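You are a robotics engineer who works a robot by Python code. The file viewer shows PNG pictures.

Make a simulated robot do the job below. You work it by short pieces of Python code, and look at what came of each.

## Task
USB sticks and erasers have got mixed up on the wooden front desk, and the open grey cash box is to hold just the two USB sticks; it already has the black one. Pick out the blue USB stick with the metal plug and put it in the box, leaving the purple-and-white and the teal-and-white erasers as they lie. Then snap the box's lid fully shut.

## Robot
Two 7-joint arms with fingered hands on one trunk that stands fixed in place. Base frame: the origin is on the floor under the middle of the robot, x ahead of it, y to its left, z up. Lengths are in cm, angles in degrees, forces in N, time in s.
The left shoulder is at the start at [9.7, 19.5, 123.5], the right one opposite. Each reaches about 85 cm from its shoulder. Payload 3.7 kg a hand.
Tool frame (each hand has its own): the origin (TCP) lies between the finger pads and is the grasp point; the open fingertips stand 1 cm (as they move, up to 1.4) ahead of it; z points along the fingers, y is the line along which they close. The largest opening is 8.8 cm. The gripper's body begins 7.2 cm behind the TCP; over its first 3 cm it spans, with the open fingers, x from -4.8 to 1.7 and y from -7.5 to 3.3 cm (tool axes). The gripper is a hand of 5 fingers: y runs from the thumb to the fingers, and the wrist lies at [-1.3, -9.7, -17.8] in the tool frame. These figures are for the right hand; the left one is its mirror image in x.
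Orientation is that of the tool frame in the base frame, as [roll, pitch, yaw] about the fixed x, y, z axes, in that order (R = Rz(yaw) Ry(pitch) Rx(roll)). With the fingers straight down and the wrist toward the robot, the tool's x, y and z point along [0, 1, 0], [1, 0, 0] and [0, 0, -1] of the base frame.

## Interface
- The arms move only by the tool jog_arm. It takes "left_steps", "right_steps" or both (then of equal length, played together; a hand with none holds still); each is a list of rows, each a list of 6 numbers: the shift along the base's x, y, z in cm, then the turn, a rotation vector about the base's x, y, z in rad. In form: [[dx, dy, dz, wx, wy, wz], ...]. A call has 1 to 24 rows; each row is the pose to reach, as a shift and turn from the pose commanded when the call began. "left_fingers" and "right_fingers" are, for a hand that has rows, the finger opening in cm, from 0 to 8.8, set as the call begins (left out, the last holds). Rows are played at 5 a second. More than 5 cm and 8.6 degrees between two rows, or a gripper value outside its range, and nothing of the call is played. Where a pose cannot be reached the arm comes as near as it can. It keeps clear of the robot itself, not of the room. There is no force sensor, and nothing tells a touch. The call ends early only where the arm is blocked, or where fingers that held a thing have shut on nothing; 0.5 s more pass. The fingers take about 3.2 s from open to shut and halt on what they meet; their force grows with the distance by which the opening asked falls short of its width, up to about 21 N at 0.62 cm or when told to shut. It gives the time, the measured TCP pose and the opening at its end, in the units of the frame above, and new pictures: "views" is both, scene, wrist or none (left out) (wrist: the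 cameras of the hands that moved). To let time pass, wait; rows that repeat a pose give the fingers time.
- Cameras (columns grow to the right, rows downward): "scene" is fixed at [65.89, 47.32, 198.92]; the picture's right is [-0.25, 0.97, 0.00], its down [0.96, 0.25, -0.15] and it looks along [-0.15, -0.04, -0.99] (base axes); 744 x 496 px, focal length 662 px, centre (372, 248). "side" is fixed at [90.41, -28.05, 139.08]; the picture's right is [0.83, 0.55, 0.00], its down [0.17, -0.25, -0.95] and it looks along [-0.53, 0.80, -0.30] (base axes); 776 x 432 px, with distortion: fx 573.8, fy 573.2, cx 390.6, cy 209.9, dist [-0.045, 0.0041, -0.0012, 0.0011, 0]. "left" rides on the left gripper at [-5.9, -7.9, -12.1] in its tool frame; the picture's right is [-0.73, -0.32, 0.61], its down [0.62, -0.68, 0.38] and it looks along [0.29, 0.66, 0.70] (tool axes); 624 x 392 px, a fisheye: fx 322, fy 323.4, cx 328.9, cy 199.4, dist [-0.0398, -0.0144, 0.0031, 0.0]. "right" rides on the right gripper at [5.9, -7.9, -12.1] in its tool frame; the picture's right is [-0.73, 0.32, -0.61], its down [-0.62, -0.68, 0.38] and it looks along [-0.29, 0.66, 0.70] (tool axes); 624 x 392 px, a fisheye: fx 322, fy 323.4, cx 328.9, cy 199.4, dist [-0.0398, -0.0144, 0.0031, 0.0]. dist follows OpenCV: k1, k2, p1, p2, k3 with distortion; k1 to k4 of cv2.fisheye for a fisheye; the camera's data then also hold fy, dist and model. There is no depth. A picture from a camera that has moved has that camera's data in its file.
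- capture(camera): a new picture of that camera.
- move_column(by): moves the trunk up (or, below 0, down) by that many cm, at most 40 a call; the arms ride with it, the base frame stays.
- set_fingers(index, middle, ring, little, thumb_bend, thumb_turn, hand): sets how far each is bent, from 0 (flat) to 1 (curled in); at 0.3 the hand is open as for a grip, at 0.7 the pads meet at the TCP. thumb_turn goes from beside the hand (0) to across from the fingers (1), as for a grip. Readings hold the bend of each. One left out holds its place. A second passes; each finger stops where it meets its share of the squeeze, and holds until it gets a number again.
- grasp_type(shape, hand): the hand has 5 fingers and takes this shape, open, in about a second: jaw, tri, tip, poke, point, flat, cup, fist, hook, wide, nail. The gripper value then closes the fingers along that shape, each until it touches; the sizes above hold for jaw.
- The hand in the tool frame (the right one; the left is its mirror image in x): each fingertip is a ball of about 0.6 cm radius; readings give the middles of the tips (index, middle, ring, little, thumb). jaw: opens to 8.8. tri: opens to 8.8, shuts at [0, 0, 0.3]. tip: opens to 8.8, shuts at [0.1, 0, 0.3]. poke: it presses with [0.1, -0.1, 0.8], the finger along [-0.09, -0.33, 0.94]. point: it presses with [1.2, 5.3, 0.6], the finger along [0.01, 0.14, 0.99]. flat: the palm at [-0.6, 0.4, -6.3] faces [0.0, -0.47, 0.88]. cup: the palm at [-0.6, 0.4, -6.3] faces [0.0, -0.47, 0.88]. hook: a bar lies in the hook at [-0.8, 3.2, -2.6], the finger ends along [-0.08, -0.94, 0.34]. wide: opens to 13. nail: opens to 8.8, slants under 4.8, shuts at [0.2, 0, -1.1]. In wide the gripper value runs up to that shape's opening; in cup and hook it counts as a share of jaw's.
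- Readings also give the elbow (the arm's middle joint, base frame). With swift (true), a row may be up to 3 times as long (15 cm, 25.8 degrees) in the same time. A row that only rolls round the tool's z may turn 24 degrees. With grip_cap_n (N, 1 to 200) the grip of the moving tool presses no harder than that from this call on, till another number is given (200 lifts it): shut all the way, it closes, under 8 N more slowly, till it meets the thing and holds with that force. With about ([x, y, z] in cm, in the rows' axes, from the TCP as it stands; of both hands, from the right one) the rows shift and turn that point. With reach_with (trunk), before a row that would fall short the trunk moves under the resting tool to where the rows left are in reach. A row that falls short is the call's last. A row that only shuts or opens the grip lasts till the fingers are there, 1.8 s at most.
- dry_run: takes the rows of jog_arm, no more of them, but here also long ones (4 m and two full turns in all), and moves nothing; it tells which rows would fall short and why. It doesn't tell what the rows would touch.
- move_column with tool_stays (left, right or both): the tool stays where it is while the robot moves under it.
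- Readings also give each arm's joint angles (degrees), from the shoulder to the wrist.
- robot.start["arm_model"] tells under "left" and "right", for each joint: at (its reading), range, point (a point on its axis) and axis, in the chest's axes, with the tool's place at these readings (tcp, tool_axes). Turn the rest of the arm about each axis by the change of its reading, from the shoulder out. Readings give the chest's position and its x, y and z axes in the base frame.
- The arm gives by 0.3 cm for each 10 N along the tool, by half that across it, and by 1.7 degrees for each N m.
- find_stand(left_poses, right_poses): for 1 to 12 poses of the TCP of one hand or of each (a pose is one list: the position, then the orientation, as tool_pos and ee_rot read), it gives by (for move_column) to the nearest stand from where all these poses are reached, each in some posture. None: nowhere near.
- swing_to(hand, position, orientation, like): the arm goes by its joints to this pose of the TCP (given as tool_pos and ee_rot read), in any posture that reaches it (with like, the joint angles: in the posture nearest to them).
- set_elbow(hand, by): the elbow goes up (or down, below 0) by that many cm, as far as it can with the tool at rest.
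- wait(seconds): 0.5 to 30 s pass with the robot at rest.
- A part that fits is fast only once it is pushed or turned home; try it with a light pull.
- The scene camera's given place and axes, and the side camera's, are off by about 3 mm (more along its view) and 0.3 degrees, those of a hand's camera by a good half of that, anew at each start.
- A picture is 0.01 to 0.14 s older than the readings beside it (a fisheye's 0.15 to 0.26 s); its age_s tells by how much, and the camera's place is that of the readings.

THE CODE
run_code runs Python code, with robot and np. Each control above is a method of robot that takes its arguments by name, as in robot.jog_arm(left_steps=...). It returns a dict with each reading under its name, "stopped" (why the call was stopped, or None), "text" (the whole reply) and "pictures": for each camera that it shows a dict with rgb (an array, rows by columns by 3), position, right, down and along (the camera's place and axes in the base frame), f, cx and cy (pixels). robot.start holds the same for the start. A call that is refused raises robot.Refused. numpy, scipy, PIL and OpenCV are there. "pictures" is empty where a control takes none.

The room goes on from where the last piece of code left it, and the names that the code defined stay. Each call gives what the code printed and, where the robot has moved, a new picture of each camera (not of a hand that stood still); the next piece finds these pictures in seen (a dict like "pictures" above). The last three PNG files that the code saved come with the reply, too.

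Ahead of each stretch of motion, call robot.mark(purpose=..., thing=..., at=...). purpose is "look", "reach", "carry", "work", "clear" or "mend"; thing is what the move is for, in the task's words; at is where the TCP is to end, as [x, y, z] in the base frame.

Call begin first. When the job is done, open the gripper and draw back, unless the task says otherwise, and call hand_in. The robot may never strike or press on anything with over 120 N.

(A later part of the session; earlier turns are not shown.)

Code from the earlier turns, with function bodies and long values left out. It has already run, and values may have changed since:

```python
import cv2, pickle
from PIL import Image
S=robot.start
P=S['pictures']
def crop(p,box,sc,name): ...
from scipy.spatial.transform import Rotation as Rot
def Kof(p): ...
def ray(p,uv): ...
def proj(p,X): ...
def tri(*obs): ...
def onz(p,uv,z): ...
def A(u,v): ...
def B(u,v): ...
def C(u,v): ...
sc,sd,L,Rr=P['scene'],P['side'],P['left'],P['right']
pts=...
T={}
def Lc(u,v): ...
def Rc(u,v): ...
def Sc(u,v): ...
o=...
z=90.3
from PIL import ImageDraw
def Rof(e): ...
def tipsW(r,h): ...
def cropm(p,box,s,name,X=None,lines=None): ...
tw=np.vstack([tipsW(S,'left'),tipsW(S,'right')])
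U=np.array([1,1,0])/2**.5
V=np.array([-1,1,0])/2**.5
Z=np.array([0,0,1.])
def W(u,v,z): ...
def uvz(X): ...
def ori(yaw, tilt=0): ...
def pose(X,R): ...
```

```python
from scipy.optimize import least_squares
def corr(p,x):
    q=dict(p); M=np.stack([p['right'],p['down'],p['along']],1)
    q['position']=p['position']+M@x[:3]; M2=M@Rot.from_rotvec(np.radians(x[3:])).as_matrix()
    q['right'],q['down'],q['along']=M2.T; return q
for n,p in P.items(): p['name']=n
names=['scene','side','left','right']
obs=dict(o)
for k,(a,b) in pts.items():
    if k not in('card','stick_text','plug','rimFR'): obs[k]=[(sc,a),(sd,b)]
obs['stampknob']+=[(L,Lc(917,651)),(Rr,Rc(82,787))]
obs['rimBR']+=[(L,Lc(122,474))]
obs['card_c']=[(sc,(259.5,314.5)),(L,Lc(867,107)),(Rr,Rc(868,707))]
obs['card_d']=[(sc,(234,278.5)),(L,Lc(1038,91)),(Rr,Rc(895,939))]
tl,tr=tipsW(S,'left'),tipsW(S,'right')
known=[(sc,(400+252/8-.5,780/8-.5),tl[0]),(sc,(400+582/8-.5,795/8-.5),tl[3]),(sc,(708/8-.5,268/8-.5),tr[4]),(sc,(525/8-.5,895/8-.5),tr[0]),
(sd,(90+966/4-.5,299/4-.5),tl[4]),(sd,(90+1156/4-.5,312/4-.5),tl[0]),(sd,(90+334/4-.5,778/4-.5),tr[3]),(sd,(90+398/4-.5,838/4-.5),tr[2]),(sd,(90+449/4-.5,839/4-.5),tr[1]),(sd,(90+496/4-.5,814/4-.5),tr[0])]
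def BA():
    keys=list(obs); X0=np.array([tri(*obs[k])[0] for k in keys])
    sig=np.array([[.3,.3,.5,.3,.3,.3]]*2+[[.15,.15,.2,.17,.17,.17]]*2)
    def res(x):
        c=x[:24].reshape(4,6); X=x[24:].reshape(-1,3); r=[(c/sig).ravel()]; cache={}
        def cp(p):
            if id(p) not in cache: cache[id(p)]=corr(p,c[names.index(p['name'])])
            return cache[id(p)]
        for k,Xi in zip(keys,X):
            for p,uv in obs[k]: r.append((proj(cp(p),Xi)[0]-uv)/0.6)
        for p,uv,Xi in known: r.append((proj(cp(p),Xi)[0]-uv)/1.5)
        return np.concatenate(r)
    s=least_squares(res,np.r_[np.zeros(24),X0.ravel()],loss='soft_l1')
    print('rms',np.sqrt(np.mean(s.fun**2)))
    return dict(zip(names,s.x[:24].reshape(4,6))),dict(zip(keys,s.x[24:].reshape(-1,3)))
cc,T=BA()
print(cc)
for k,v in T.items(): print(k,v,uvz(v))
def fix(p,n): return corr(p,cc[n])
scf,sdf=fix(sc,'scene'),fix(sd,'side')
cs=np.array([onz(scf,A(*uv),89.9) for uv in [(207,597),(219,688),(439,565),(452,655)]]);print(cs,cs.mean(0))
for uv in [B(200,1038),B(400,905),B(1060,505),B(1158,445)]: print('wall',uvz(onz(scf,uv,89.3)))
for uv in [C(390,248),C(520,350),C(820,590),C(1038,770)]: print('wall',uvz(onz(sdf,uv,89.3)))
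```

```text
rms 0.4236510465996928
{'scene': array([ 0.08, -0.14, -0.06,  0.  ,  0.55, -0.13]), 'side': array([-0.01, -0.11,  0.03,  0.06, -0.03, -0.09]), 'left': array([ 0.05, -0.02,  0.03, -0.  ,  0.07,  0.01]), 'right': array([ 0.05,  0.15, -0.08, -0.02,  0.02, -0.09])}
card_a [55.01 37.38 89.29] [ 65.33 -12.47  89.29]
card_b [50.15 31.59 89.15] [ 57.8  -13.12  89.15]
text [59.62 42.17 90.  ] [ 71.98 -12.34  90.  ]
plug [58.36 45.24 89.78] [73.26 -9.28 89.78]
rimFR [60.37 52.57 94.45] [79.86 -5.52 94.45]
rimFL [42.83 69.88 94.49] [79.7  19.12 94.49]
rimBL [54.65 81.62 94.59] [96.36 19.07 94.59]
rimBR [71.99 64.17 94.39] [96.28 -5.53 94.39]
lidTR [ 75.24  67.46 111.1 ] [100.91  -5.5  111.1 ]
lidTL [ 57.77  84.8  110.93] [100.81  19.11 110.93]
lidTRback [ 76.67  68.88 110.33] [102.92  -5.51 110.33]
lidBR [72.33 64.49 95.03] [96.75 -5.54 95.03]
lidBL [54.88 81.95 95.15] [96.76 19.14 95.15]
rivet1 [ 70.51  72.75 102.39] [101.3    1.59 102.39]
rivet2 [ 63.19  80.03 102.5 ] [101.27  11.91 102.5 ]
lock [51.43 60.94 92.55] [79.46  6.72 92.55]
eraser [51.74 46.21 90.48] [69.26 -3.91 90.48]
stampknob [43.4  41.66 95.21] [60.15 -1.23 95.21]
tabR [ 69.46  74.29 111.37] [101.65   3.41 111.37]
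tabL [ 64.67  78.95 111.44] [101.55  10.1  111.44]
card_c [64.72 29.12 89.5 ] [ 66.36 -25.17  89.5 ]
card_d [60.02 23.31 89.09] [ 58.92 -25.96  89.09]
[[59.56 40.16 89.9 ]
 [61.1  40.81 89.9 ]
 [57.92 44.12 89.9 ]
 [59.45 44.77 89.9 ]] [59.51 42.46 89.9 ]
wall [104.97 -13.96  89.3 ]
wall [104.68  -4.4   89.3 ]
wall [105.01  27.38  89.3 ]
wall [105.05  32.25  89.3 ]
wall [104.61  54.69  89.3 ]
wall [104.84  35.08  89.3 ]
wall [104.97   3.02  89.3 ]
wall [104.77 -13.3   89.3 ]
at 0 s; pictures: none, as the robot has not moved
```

```python
cur={'X':np.array(S['left_tool_pos']),'R':Rof(S['left_ee_rot'])}
def rows_for(path):
    return [[float(a) for a in np.r_[np.array(X)-cur['X'],(R*cur['R'].inv()).as_rotvec()]] for X,R in path]
G=np.array([59.45,42.6,89.25]); RG=ori(112.5)
for z in (116,110,105,96,89):
    print(z,robot.dry_run(left_steps=rows_for([([G[0],G[1],z],RG)]))['text'])
for X,R in [(G,RG),(W(87,9,89.5),ori(135)),(W(85,9,89.5),ori(135)),(W(84,7,89.5),ori(135))]:
    print(X,robot.find_stand(left_poses=[pose(X,R)])['text'])
for t in (5,10,15,20,30,40):
    R=ori(135,t); X=W(104,6.8,110.5)-R.apply([0.9,5,0.3])
    X2=W(104,6.8,112)-R.apply([0.9,2.8,0.7])
    print(t,robot.find_stand(left_poses=[pose(X,R),pose(G,RG),pose(W(86,9,89.5),ori(135))])['text'],robot.find_stand(left_poses=[pose(X2,R)])['text'],robot.dry_run(left_steps=rows_for([(X,R)]))['text'])
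print('terminal',onz(scf,(515,75),92),onz(scf,(548,47),92),onz(scf,(580,145),95),onz(scf,(618,112),95))
```

```text
116 every row is in reach
left fingertips at the last pose, as now bent (base frame): [[64.2, 44.0, 115.7], [63.8, 45.3, 115.6], [63.3, 46.6, 115.9], [62.6, 47.7, 117.5], [54.9, 40.6, 115.8]]
110 every row is in reach
left fingertips at the last pose, as now bent (base frame): [[64.2, 44.0, 109.7], [63.8, 45.3, 109.6], [63.3, 46.6, 109.9], [62.6, 47.7, 111.5], [54.9, 40.6, 109.8]]
105 every row is in reach
left fingertips at the last pose, as now bent (base frame): [[64.2, 44.0, 104.7], [63.8, 45.3, 104.6], [63.3, 46.6, 104.9], [62.6, 47.7, 106.5], [54.9, 40.6, 104.8]]
96 every row is in reach
left fingertips at the last pose, as now bent (base frame): [[64.2, 44.0, 95.7], [63.8, 45.3, 95.6], [63.3, 46.6, 95.9], [62.6, 47.7, 97.5], [54.9, 40.6, 95.8]]
89 every row is in reach
left fingertips at the last pose, as now bent (base frame): [[64.2, 44.0, 88.7], [63.8, 45.3, 88.6], [63.3, 46.6, 88.9], [62.6, 47.7, 90.5], [54.9, 40.6, 88.8]]
[59.45 42.6  89.25] by: 0.0
[55.15 67.88 89.5 ] by: -10.0
[53.74 66.47 89.5 ] by: -10.0
[54.45 64.35 89.5 ] by: -10.0
5 by: None by: None left hand would fall short: row 1 (row 1: joint 1 at its end (1 is at the shoulder); short by 4.0 cm and 4.0 degrees; the last pose is in reach with the trunk moved by -10.0 cm; with reach_with the robot looks for a place from which the rows are in reach)
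left fingertips at the last pose, as now bent (base frame): [[69.7, 77.2, 110.5], [68.8, 78.3, 110.4], [67.8, 79.3, 110.7], [66.6, 79.9, 112.3], [62.4, 70.6, 109.7]]
10 by: -20.0 by: None left hand would fall short: row 1 (row 1: joint 1 at its end (1 is at the shoulder); short by 2.2 cm and 2.0 degrees; the last pose is in reach with the trunk moved by -5.0 cm; with reach_with the robot looks for a place from which the rows are in reach)
left fingertips at the last pose, as now bent (base frame): [[69.7, 77.2, 110.5], [68.8, 78.3, 110.4], [67.8, 79.2, 110.7], [66.5, 79.8, 112.3], [62.4, 70.7, 108.9]]
15 by: -20.0 by: None left hand would fall short: row 1 (row 1: joint 1 at its end (1 is at the shoulder); short by 0.9 cm and 1.0 degrees; the last pose is in reach with the trunk moved by -15.0 cm; with reach_with the robot looks for a place from which the rows are in reach)
left fingertips at the last pose, as now bent (base frame): [[69.7, 77.2, 110.5], [68.8, 78.3, 110.4], [67.7, 79.2, 110.7], [66.4, 79.7, 112.2], [62.6, 70.8, 108.0]]
20 by: -20.0 by: -20.0 every row is in reach
left fingertips at the last pose, as now bent (base frame): [[69.7, 77.2, 110.5], [68.8, 78.3, 110.4], [67.7, 79.2, 110.7], [66.3, 79.6, 112.1], [62.7, 71.0, 107.2]]
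30 by: -20.0 by: -20.0 every row is in reach
left fingertips at the last pose, as now bent (base frame): [[69.7, 77.2, 110.4], [68.8, 78.3, 110.4], [67.7, 79.2, 110.7], [66.1, 79.4, 112.0], [63.2, 71.5, 105.6]]
40 by: -20.0 by: -20.0 every row is in reach
left fingertips at the last pose, as now bent (base frame): [[69.7, 77.2, 110.4], [68.8, 78.3, 110.4], [67.7, 79.2, 110.6], [65.9, 79.2, 111.7], [63.9, 72.2, 104.1]]
terminal [14.64 60.4  92.  ] [ 8.24 64.78 92.  ] [25.11 72.97 95.  ] [18.   77.88 95.  ]
at 0 s; pictures: scene, side
```

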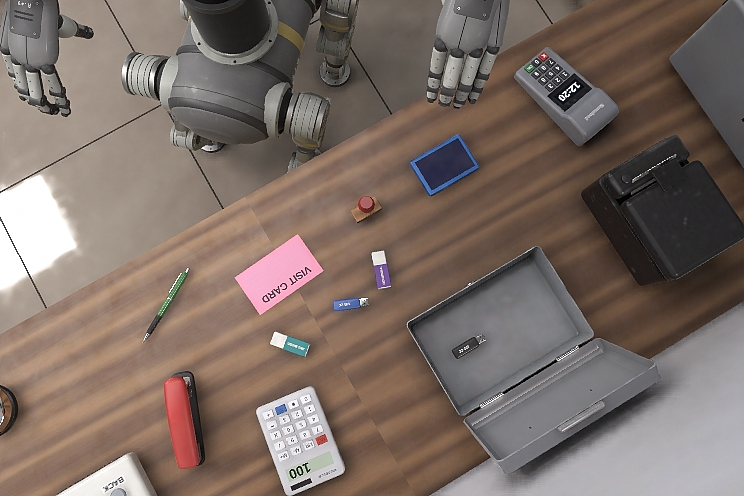

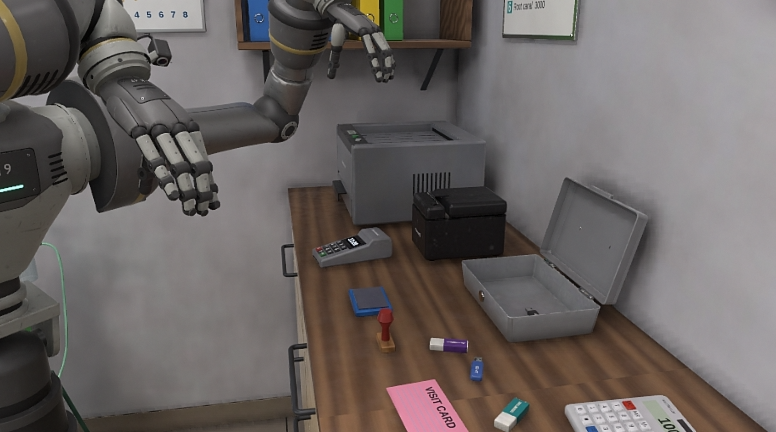

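```python
from scipy.spatial.transform import Slerp
def show(r):
    print({k:r[k] for k in r if k.startswith('left') or k in('stopped','time_s','chest position','trunk travel left (down, up)')})
def line(X,R,n,X0=None,R0=None,ease=True):
    X0=cur['X'] if X0 is None else np.array(X0); R0=cur['R'] if R0 is None else R0
    sl=Slerp([0,1],Rot.concatenate([R0,R])); t=np.arange(1,n+1)/n
    if ease: t=0.5*t+0.5*(3*t**2-2*t**3)
    return [(X0+(np.array(X)-X0)*s,sl(min(s,1))) for s in t]
def go(path,**kw):
    global last
    r=robot.jog_arm(left_steps=rows_for(path),**kw); last=r
    cur['X'],cur['R']=np.array(path[-1][0],float),path[-1][1]
    if r['stopped'] or np.linalg.norm(cur['X']-r['left_tool_pos'])>1.0: print('NOTE',r['text'])
    show(r); return r
robot.mark(purpose='reach',thing='blue USB stick',at=[59.45,42.6,89.5])
r=robot.grasp_type(shape='nail',hand='left'); show(r)
r=go(line([G[0],G[1],108.5],RG,11),left_fingers=2.9)
```

```text
{'stopped': None, 'time_s': 0.9, 'left_tool_pos': [33.31, 47.96, 132.04], 'left_ee_rot': [180.0, 0.1, 89.9], 'left_gripper_width': 8.78, 'left_shape': 'nail', 'left_bend': [0.31, 0.9, 0.92, 0.92, 0.33, 0.97], 'left_fingertips': [[-0.11, 4.91, 0.15], [0.7, -0.33, -3.52], [2.07, -0.64, -4.23], [3.07, -0.79, -4.69], [-0.04, -5.02, 0.12]], 'left_joint angles': [-12.2, 83.3, 83.9, 109.2, 95.3, -115.2, 13.8], 'left_elbow': [9.47, 53.11, 122.31], 'trunk travel left (down, up)': [-25.3, 16.2], 'chest position': [7.82, 0.02, 123.76]}
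{'stopped': None, 'time_s': 3.6, 'left_tool_pos': [59.37, 42.61, 108.26], 'left_ee_rot': [-179.8, -0.2, 112.6], 'left_gripper_width': 2.86, 'left_shape': 'nail', 'left_bend': [0.67, 0.93, 0.95, 0.96, 0.49, 1.0], 'left_fingertips': [[-0.19, 2.0, -1.01], [0.74, -0.32, -4.06], [2.07, -0.56, -4.71], [3.12, -0.67, -5.24], [-0.1, -2.11, -1.24]], 'left_joint angles': [-45.6, 108.6, 50.9, 101.0, 68.6, -60.4, 57.9], 'left_elbow': [21.34, 50.5, 129.36], "left joints allow a turn about the tool's z of": [140.0, -140.0], 'trunk travel left (down, up)': [-25.3, 16.2], 'chest position': [7.8, 0.03, 123.78]}
at 4 s; pictures: scene, left, side
```

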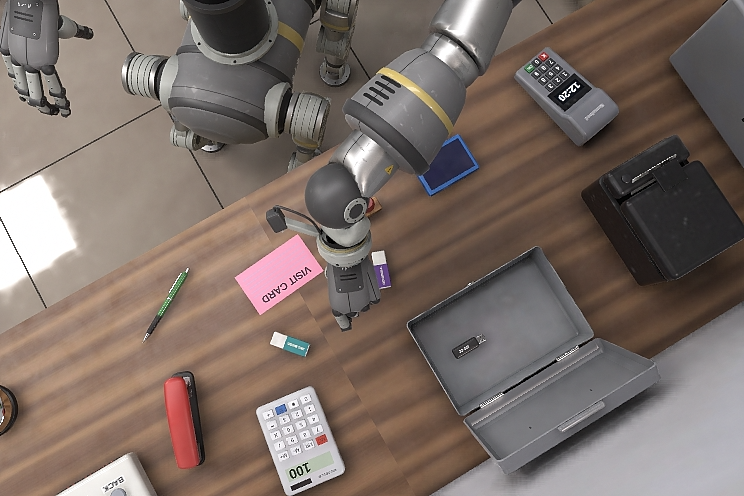

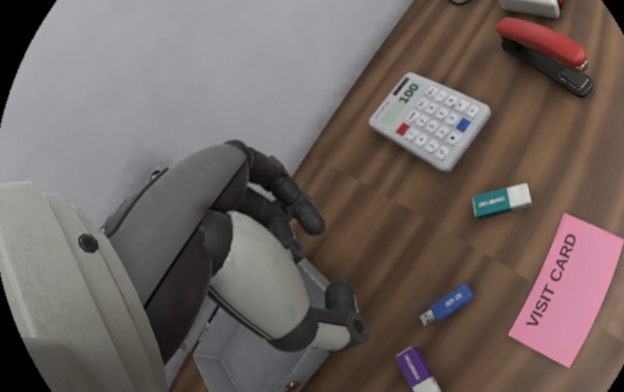

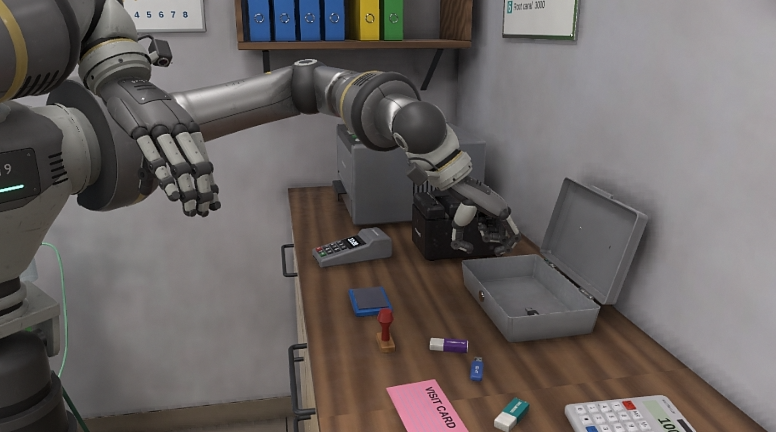

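```python
L1=seen['left'];L1['name']='left'; r1=r; sd1=seen['side']
r=robot.move_column(by=-14); show(r); print(r['right_tool_pos']); last=r
c=robot.capture(camera='left'); L2=c['pictures']['left']; L2['name']='left'
crop(L1,(380,160,624,392),5,'a.png')
cropm(fix(L2,'left'),(250,150,560,392),4,'b.png',np.vstack([cs,T['text'],T['plug'],tipsW(r,'left')]))
```

```text
{'stopped': None, 'time_s': 5.0, 'left_tool_pos': [59.26, 42.51, 102.38], 'left_ee_rot': [179.8, -0.3, 112.6], 'left_gripper_width': 2.86, 'left_shape': 'nail', 'left_bend': [0.67, 0.93, 0.95, 0.96, 0.49, 1.0], 'left_fingertips': [[-0.19, 2.0, -1.01], [0.74, -0.32, -4.06], [2.07, -0.56, -4.71], [3.12, -0.67, -5.24], [-0.1, -2.11, -1.24]], 'left_joint angles': [-36.0, 98.6, 57.1, 111.6, 64.6, -67.8, 57.3], 'left_elbow': [21.81, 51.93, 119.99], 'trunk travel left (down, up)': [-19.0, 22.5], 'chest position': [12.53, -0.07, 117.55]}
[45.33, 5.32, 114.2]
at 5 s; pictures: scene, right, left, side, a.png, b.png
```

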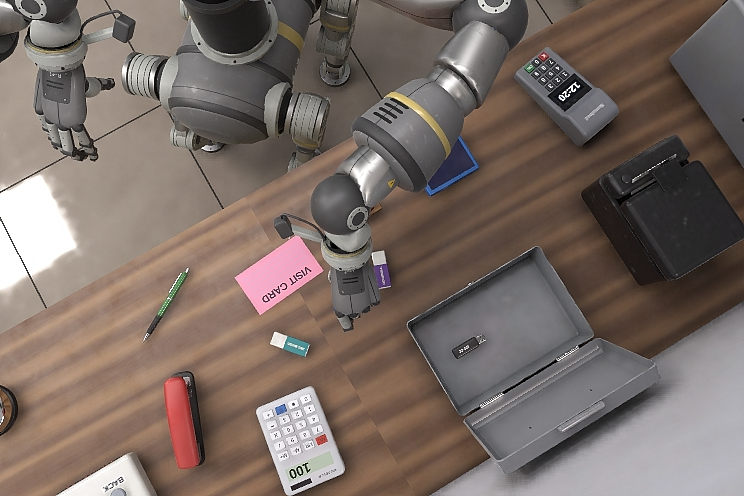

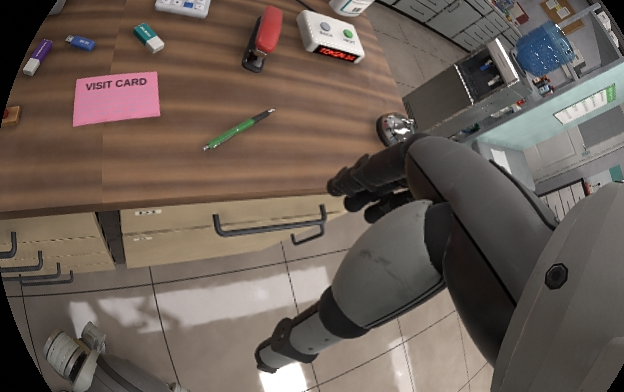

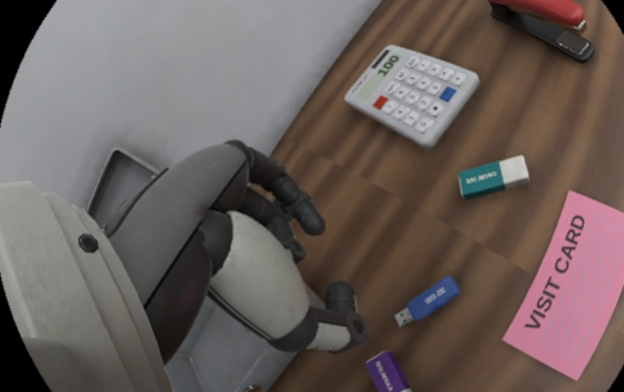

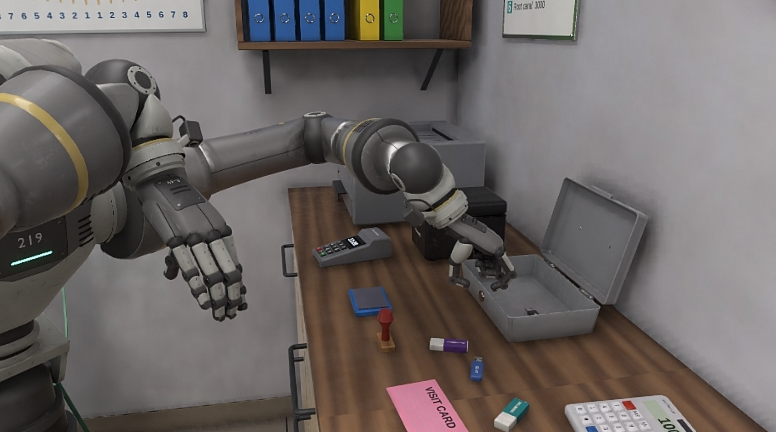

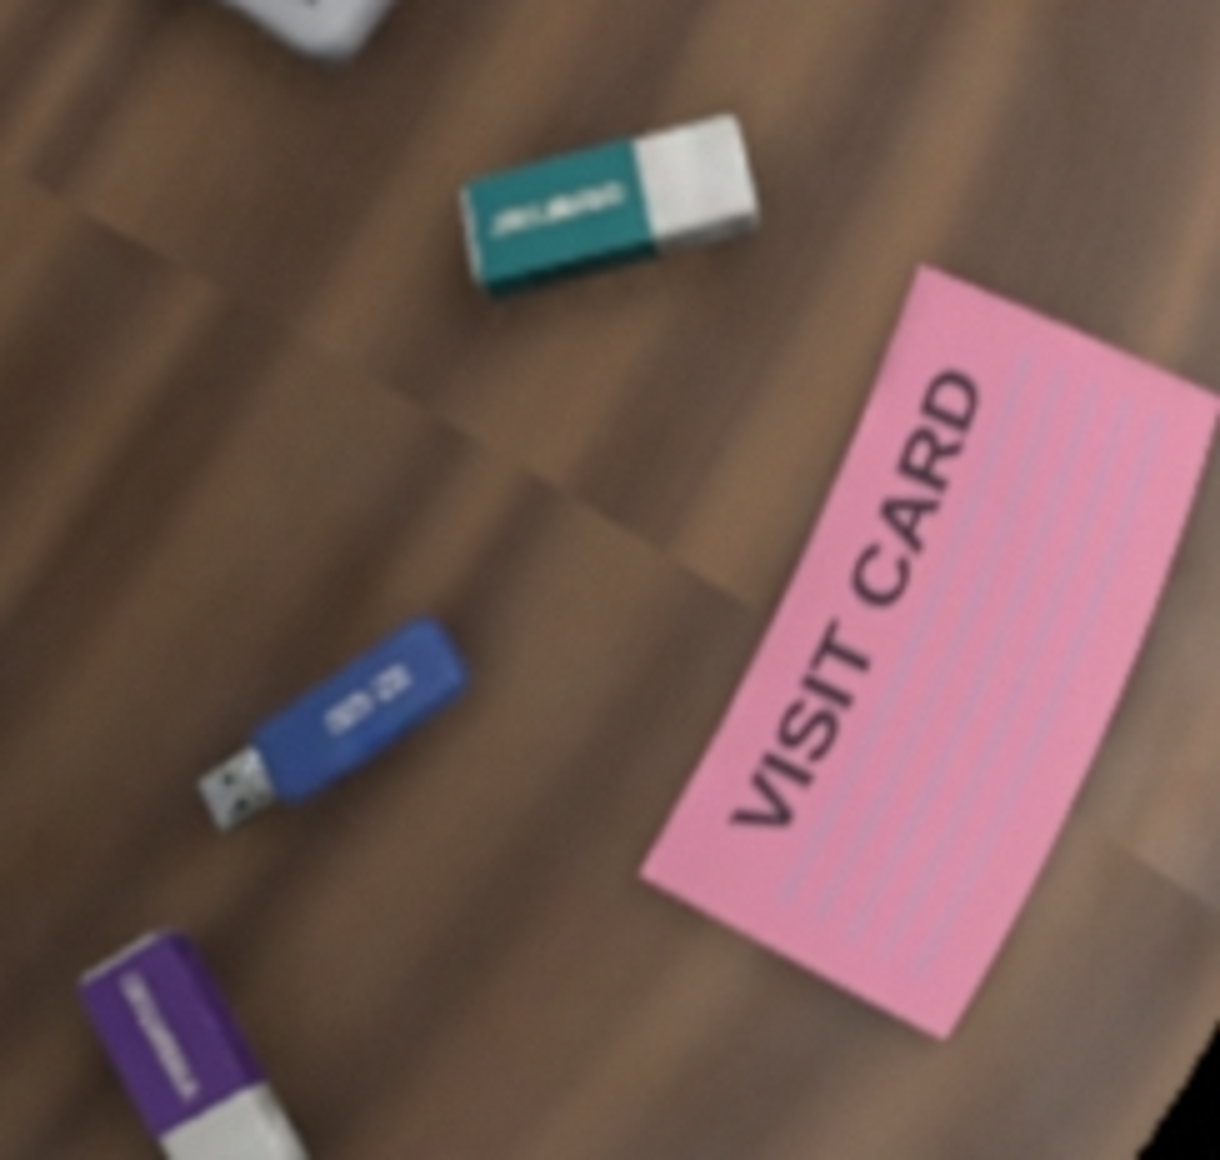

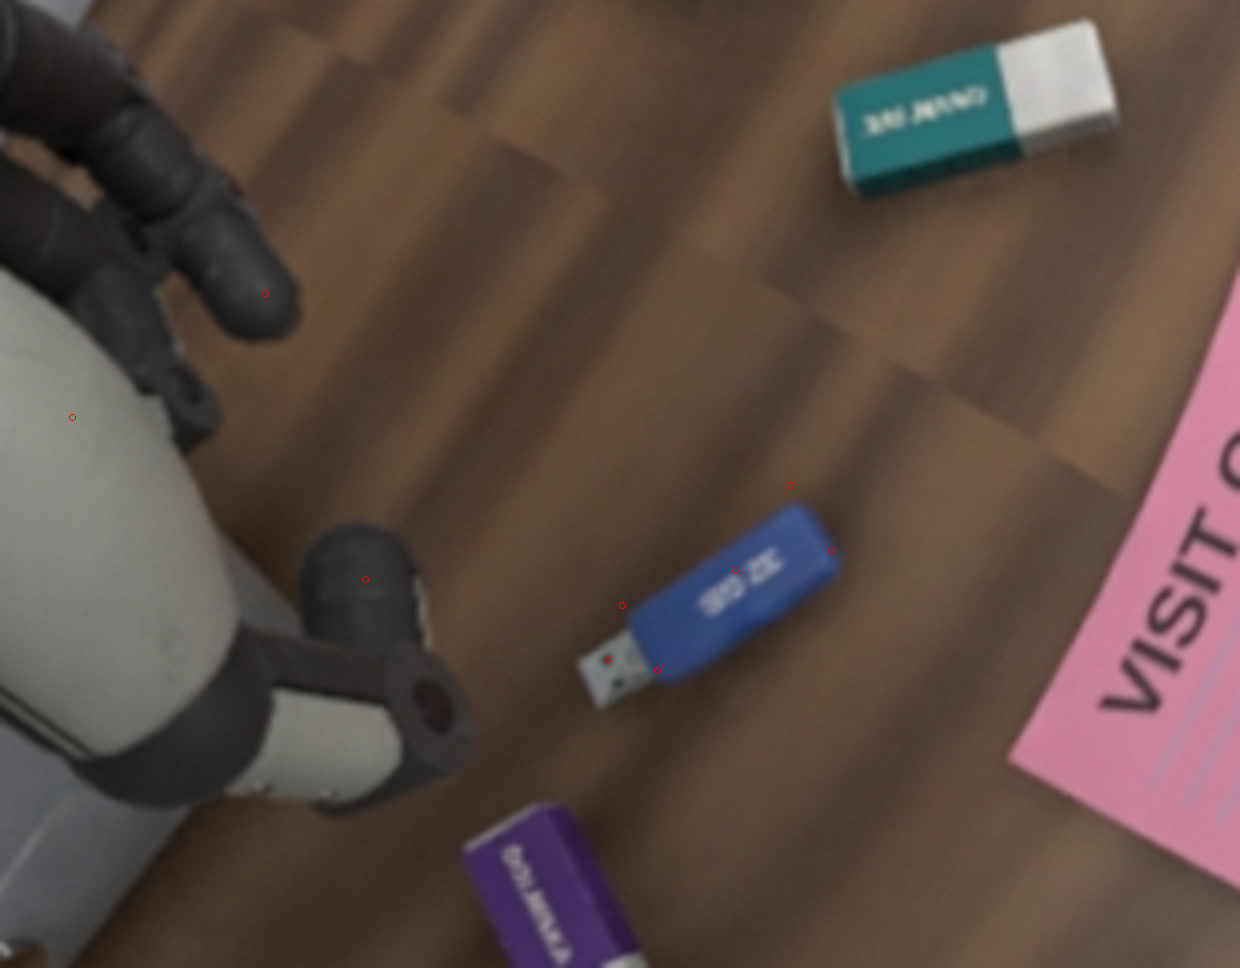

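```python
print(r['text'])
def F1(u,v): return (380+u/5-.5,160+v/5-.5)
def F2(u,v): return (250+u/4-.5,150+v/4-.5)
L2b=seen['left']; print(L2b['position'],L2['position'],L2b['along'],L2['along'],np.abs(L2b['rgb'].astype(int)-L2['rgb']).mean())
print(c['text'])
L2b['name']='left'
cropm(fix(L2b,'left'),(250,150,600,392),4,'b.png',np.vstack([cs,T['text'],T['plug'],tipsW(r,'left')]))
```

```text
time_s: 5.0
left_tool_pos: [59.26, 42.51, 102.38]
left_ee_rot: [179.8, -0.3, 112.6]
left_gripper_width: 2.86
left_shape: nail
left_bend: [0.67, 0.93, 0.95, 0.96, 0.49, 1.0]
left_fingertips: [[-0.19, 2.0, -1.01], [0.74, -0.32, -4.06], [2.07, -0.56, -4.71], [3.12, -0.67, -5.24], [-0.1, -2.11, -1.24]]
left_joint angles: [-36.0, 98.6, 57.1, 111.6, 64.6, -67.8, 57.3]
left_elbow: [21.81, 51.93, 119.99]
right_tool_pos: [45.33, 5.32, 114.2]
right_ee_rot: [-174.2, 0.0, 90.0]
right_gripper_width: 8.77
right_shape: jaw
right_bend: [0.3, 0.3, 0.3, 0.3, 0.3, 0.97]
right_fingertips: [[0.46, 4.9, 0.19], [-0.9, 5.0, 0.35], [-2.27, 5.01, -0.02], [-3.57, 4.83, -1.58], [0.03, -4.95, 0.09]]
right_joint angles: [119.9, 13.0, -68.9, 121.4, -99.3, 113.6, -77.3]
right_elbow: [47.09, -24.23, 124.35]
right hand out of reach, approached as far as the arm can: row 1 (row 1: the arm would meet the robot's body; short by 7.7 cm and 0.0 degrees)
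trunk travel left (down, up): [-19.0, 22.5]
chest position: [12.53, -0.07, 117.55]
chest axes: [[0.9465, 0.0002, -0.3228], [-0.0001, 1.0, 0.0004], [0.3228, -0.0003, 0.9465]]
the right hand was carried 2.6 cm aside
[ 54.32  34.06 114.38] [ 54.32  34.06 114.38] [ 0.5   0.52 -0.69] [ 0.5   0.52 -0.69] 3.565819597069597
taken
at 5 s; pictures: b.png
```

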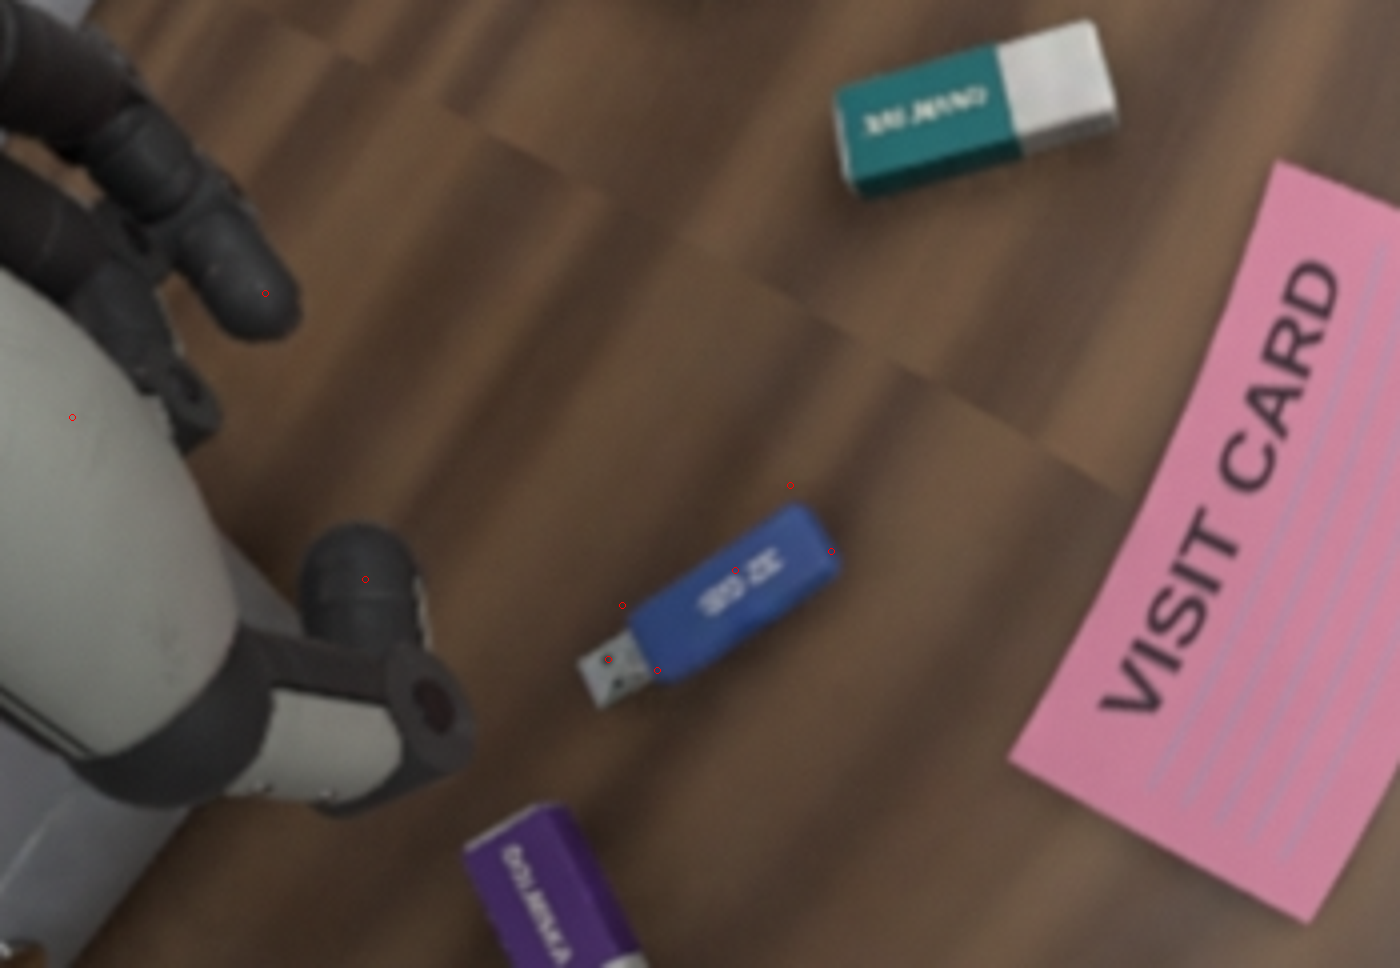

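```python
obs['card_a']+=[(L1,F1(639,876)),(L2,F2(1007,760))]
obs['card_b']+=[(L1,F1(945,1042)),(L2,F2(1308,923))]
obs['card_c']+=[(L1,F1(920,263)),(L2,F2(1277,158))]
obs['text']+=[(L1,F1(369,699)),(L2,F2(741,583))]
obs['plug']+=[(L1,F1(236,790)),(L2,F2(615,670))]
known+=[(L2,F2(258,296),tipsW(r,'left')[0]),(L2,F2(359,581),tipsW(r,'left')[4])]
cc,T=BA(); print(cc)
for k,v in T.items(): print(k,v,uvz(v),np.array([proj(fix(p,p['name']),v)[0]-uv for p,uv in obs[k]]).ravel() if k in('text','card_a') else '')
scf,sdf=fix(sc,'scene'),fix(sd,'side')
cs=np.array([onz(scf,A(*uv),89.7) for uv in [(207,597),(219,688),(439,565),(452,655)]]);print(cs,cs.mean(0))
cs2=np.array([onz(fix(L2,'left'),F2(*uv),89.7) for uv in [(800,498),(846,569),(626,617),(668,689)]]);print(cs2,cs2.mean(0))
cur={'X':np.array(r['left_tool_pos']),'R':Rof(r['left_ee_rot'])}
print(robot.dry_run(left_steps=[[0,0,0,0,0,0]])['text'],tipsW(r,'left'))
path=[([59.4,42.6,88.8],RG),([59.4,42.6,98],RG),(W(86,9,98),ori(130)),(W(87,9,88.8),ori(130)),(W(87,9,105),ori(135))]
for t in (25,20,15,10):
    R=ori(135,t); path+=[(W(104,6.8,113)-R.apply([0.9,5,0.3]),R),(W(104,6.8,110)-R.apply([0.9,5,0.3]),R)]
print(robot.dry_run(left_steps=rows_for(path))['text'])
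```

```text
rms 1.0867337708927771
{'scene': array([ 0.1 , -0.05,  0.04,  0.11,  0.53, -0.14]), 'side': array([ 0.07, -0.11,  0.02, -0.02, -0.13,  0.13]), 'left': array([ 0.06, -0.07,  0.13, -0.18,  0.29,  0.05]), 'right': array([ 0.02,  0.33, -0.06, -0.07,  0.  , -0.15])}
card_a [54.85 37.3  89.08] [ 65.16 -12.41  89.08] [ 0.13  0.17 -0.32  0.04 -0.   -0.2  -0.1   0.08  1.1   3.29 -0.84 -1.22]
card_b [49.99 31.48 89.  ] [ 57.61 -13.09  89.  ] 
text [59.48 42.12 89.76] [ 71.84 -12.27  89.76] [ 0.02  0.17  0.08 -0.06  0.1   0.08 -0.25  0.04  1.07  3.   -0.41 -1.09]
plug [58.22 45.18 89.53] [73.12 -9.22 89.53] 
rimFR [60.24 52.52 94.21] [79.73 -5.46 94.21] 
rimFL [42.66 69.86 94.22] [79.56 19.23 94.22] 
rimBL [54.49 81.64 94.25] [96.26 19.2  94.25] 
rimBR [71.87 64.14 94.06] [96.17 -5.47 94.06] 
lidTR [ 75.17  67.47 110.78] [100.86  -5.44 110.78] 
lidTL [ 57.65  84.85 110.59] [100.76  19.23 110.59] 
lidTRback [ 76.6   68.89 110.01] [102.87  -5.45 110.01] 
lidBR [72.21 64.47 94.7 ] [96.65 -5.47 94.7 ] 
lidBL [54.73 81.98 94.8 ] [96.66 19.27 94.8 ] 
rivet1 [ 70.4   72.76 102.06] [101.23   1.67 102.06] 
rivet2 [ 63.07  80.06 102.16] [101.2   12.01 102.16] 
lock [51.28 60.9  92.29] [79.32  6.8  92.29] 
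eraser [51.59 46.15 90.26] [69.11 -3.85 90.26] 
stampknob [43.25 41.6  95.04] [60.   -1.17 95.04] 
tabR [ 69.38  74.31 111.04] [101.6    3.49 111.04] 
tabL [ 64.57  78.99 111.11] [101.51  10.2  111.11] 
card_c [64.61 29.04 89.22] [ 66.22 -25.16  89.22] 
card_d [59.88 23.22 88.85] [ 58.76 -25.93  88.85] 
[[59.42 40.1  89.7 ]
 [60.97 40.74 89.7 ]
 [57.78 44.06 89.7 ]
 [59.32 44.71 89.7 ]] [59.37 42.4  89.7 ]
[[60.82 40.64 89.7 ]
 [59.17 39.89 89.7 ]
 [59.2  44.72 89.7 ]
 [57.52 43.92 89.7 ]] [59.18 42.29 89.7 ]
every row is in reach
left fingertips at the last pose, as now bent (base frame): [[61.4, 43.2, 103.1], [59.0, 43.1, 106.1], [58.2, 44.2, 106.8], [57.7, 45.1, 107.3], [57.6, 41.6, 103.3]] [[ 61.18  43.1  103.4 ]
 [ 58.68  43.05 106.44]
 [ 57.94  44.18 107.1 ]
 [ 57.44  45.1  107.63]
 [ 57.35  41.6  103.61]]
every row is in reach
left fingertips at the last pose, as now bent (base frame): [[67.4, 75.4, 110.5], [64.9, 74.0, 113.0], [63.6, 74.7, 113.7], [62.8, 75.3, 114.2], [64.6, 72.6, 110.0]]
at 5 s; pictures: scene, side
```

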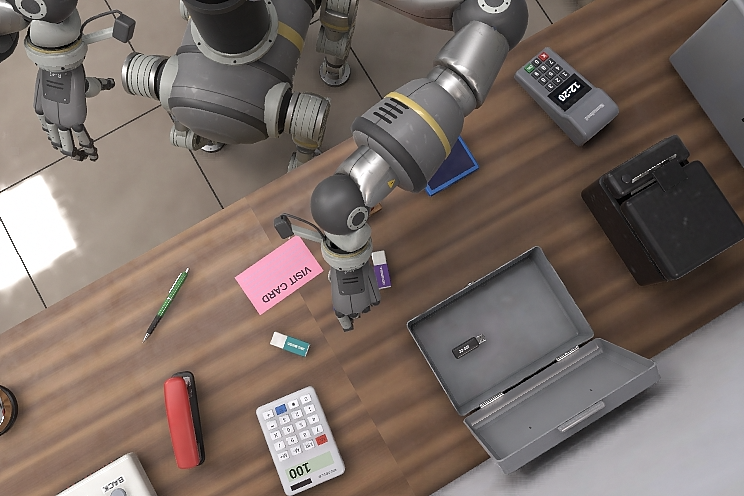

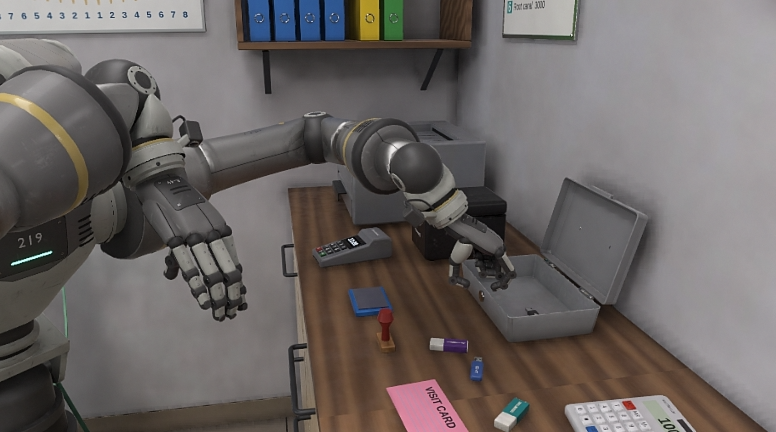

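```python
cur={'X':np.array([59.5,42.57,102.1]),'R':RG}
robot.mark(purpose='reach',thing='blue USB stick',at=[59.2,42.75,88.5])
r=go(line([59.2,42.75,90.7],RG,7))
```

```text
{'stopped': None, 'time_s': 6.7, 'left_tool_pos': [59.17, 42.67, 90.76], 'left_ee_rot': [-179.9, -0.4, 112.5], 'left_gripper_width': 2.86, 'left_shape': 'nail', 'left_bend': [0.67, 0.93, 0.95, 0.96, 0.49, 1.0], 'left_fingertips': [[-0.19, 2.0, -1.01], [0.74, -0.32, -4.06], [2.07, -0.56, -4.71], [3.12, -0.67, -5.24], [-0.1, -2.11, -1.24]], 'left_joint angles': [-46.3, 100.6, 47.3, 110.3, 50.9, -52.9, 70.0], 'left_elbow': [23.07, 51.93, 118.66], "left joints allow a turn about the tool's z of": [200.0, -130.0], 'trunk travel left (down, up)': [-19.0, 22.5], 'chest position': [12.79, 0.01, 117.63]}
at 7 s; pictures: scene, right, left, side
```

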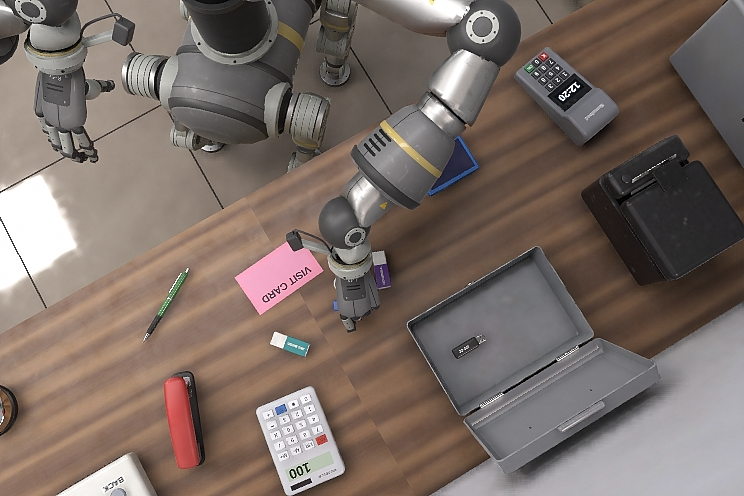

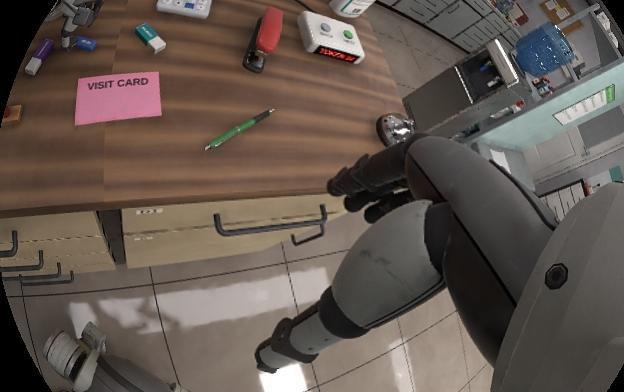

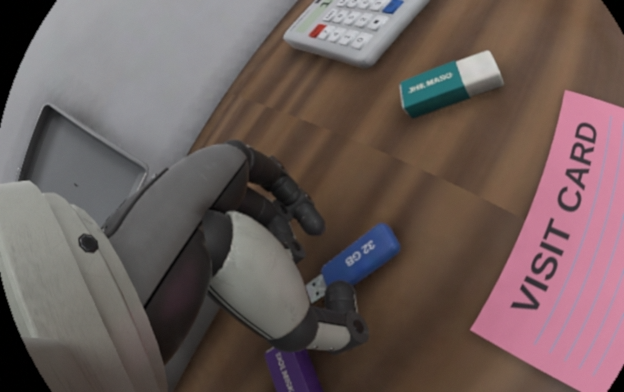

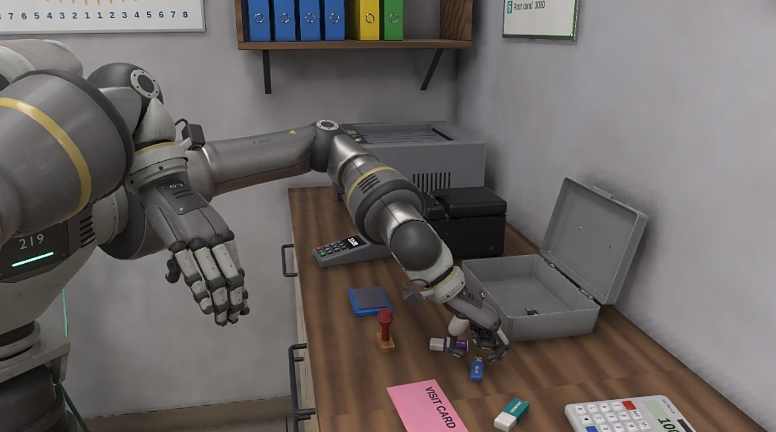

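```python
L3=seen['left'];L3['name']='left'; sd3=seen['side']; sd3['name']='side'; r3=r
cropm(fix(L3,'left'),(270,180,500,350),6,'a.png',np.vstack([cs,T['text'],T['plug'],T['card_a'],tipsW(r,'left')]))
cropm(fix(sd3,'side'),(430,310,530,390),10,'b.png',np.vstack([T['text'],tipsW(r,'left')]))
cropm(fix(L3,'left'),(0,80,200,230),6,'c.png',np.vstack([T[k] for k in('lidTR','lidTRback','lidBR','rivet1','rimBR','tabR')]))
```

```text
at 7 s; pictures: a.png, b.png, c.png
```

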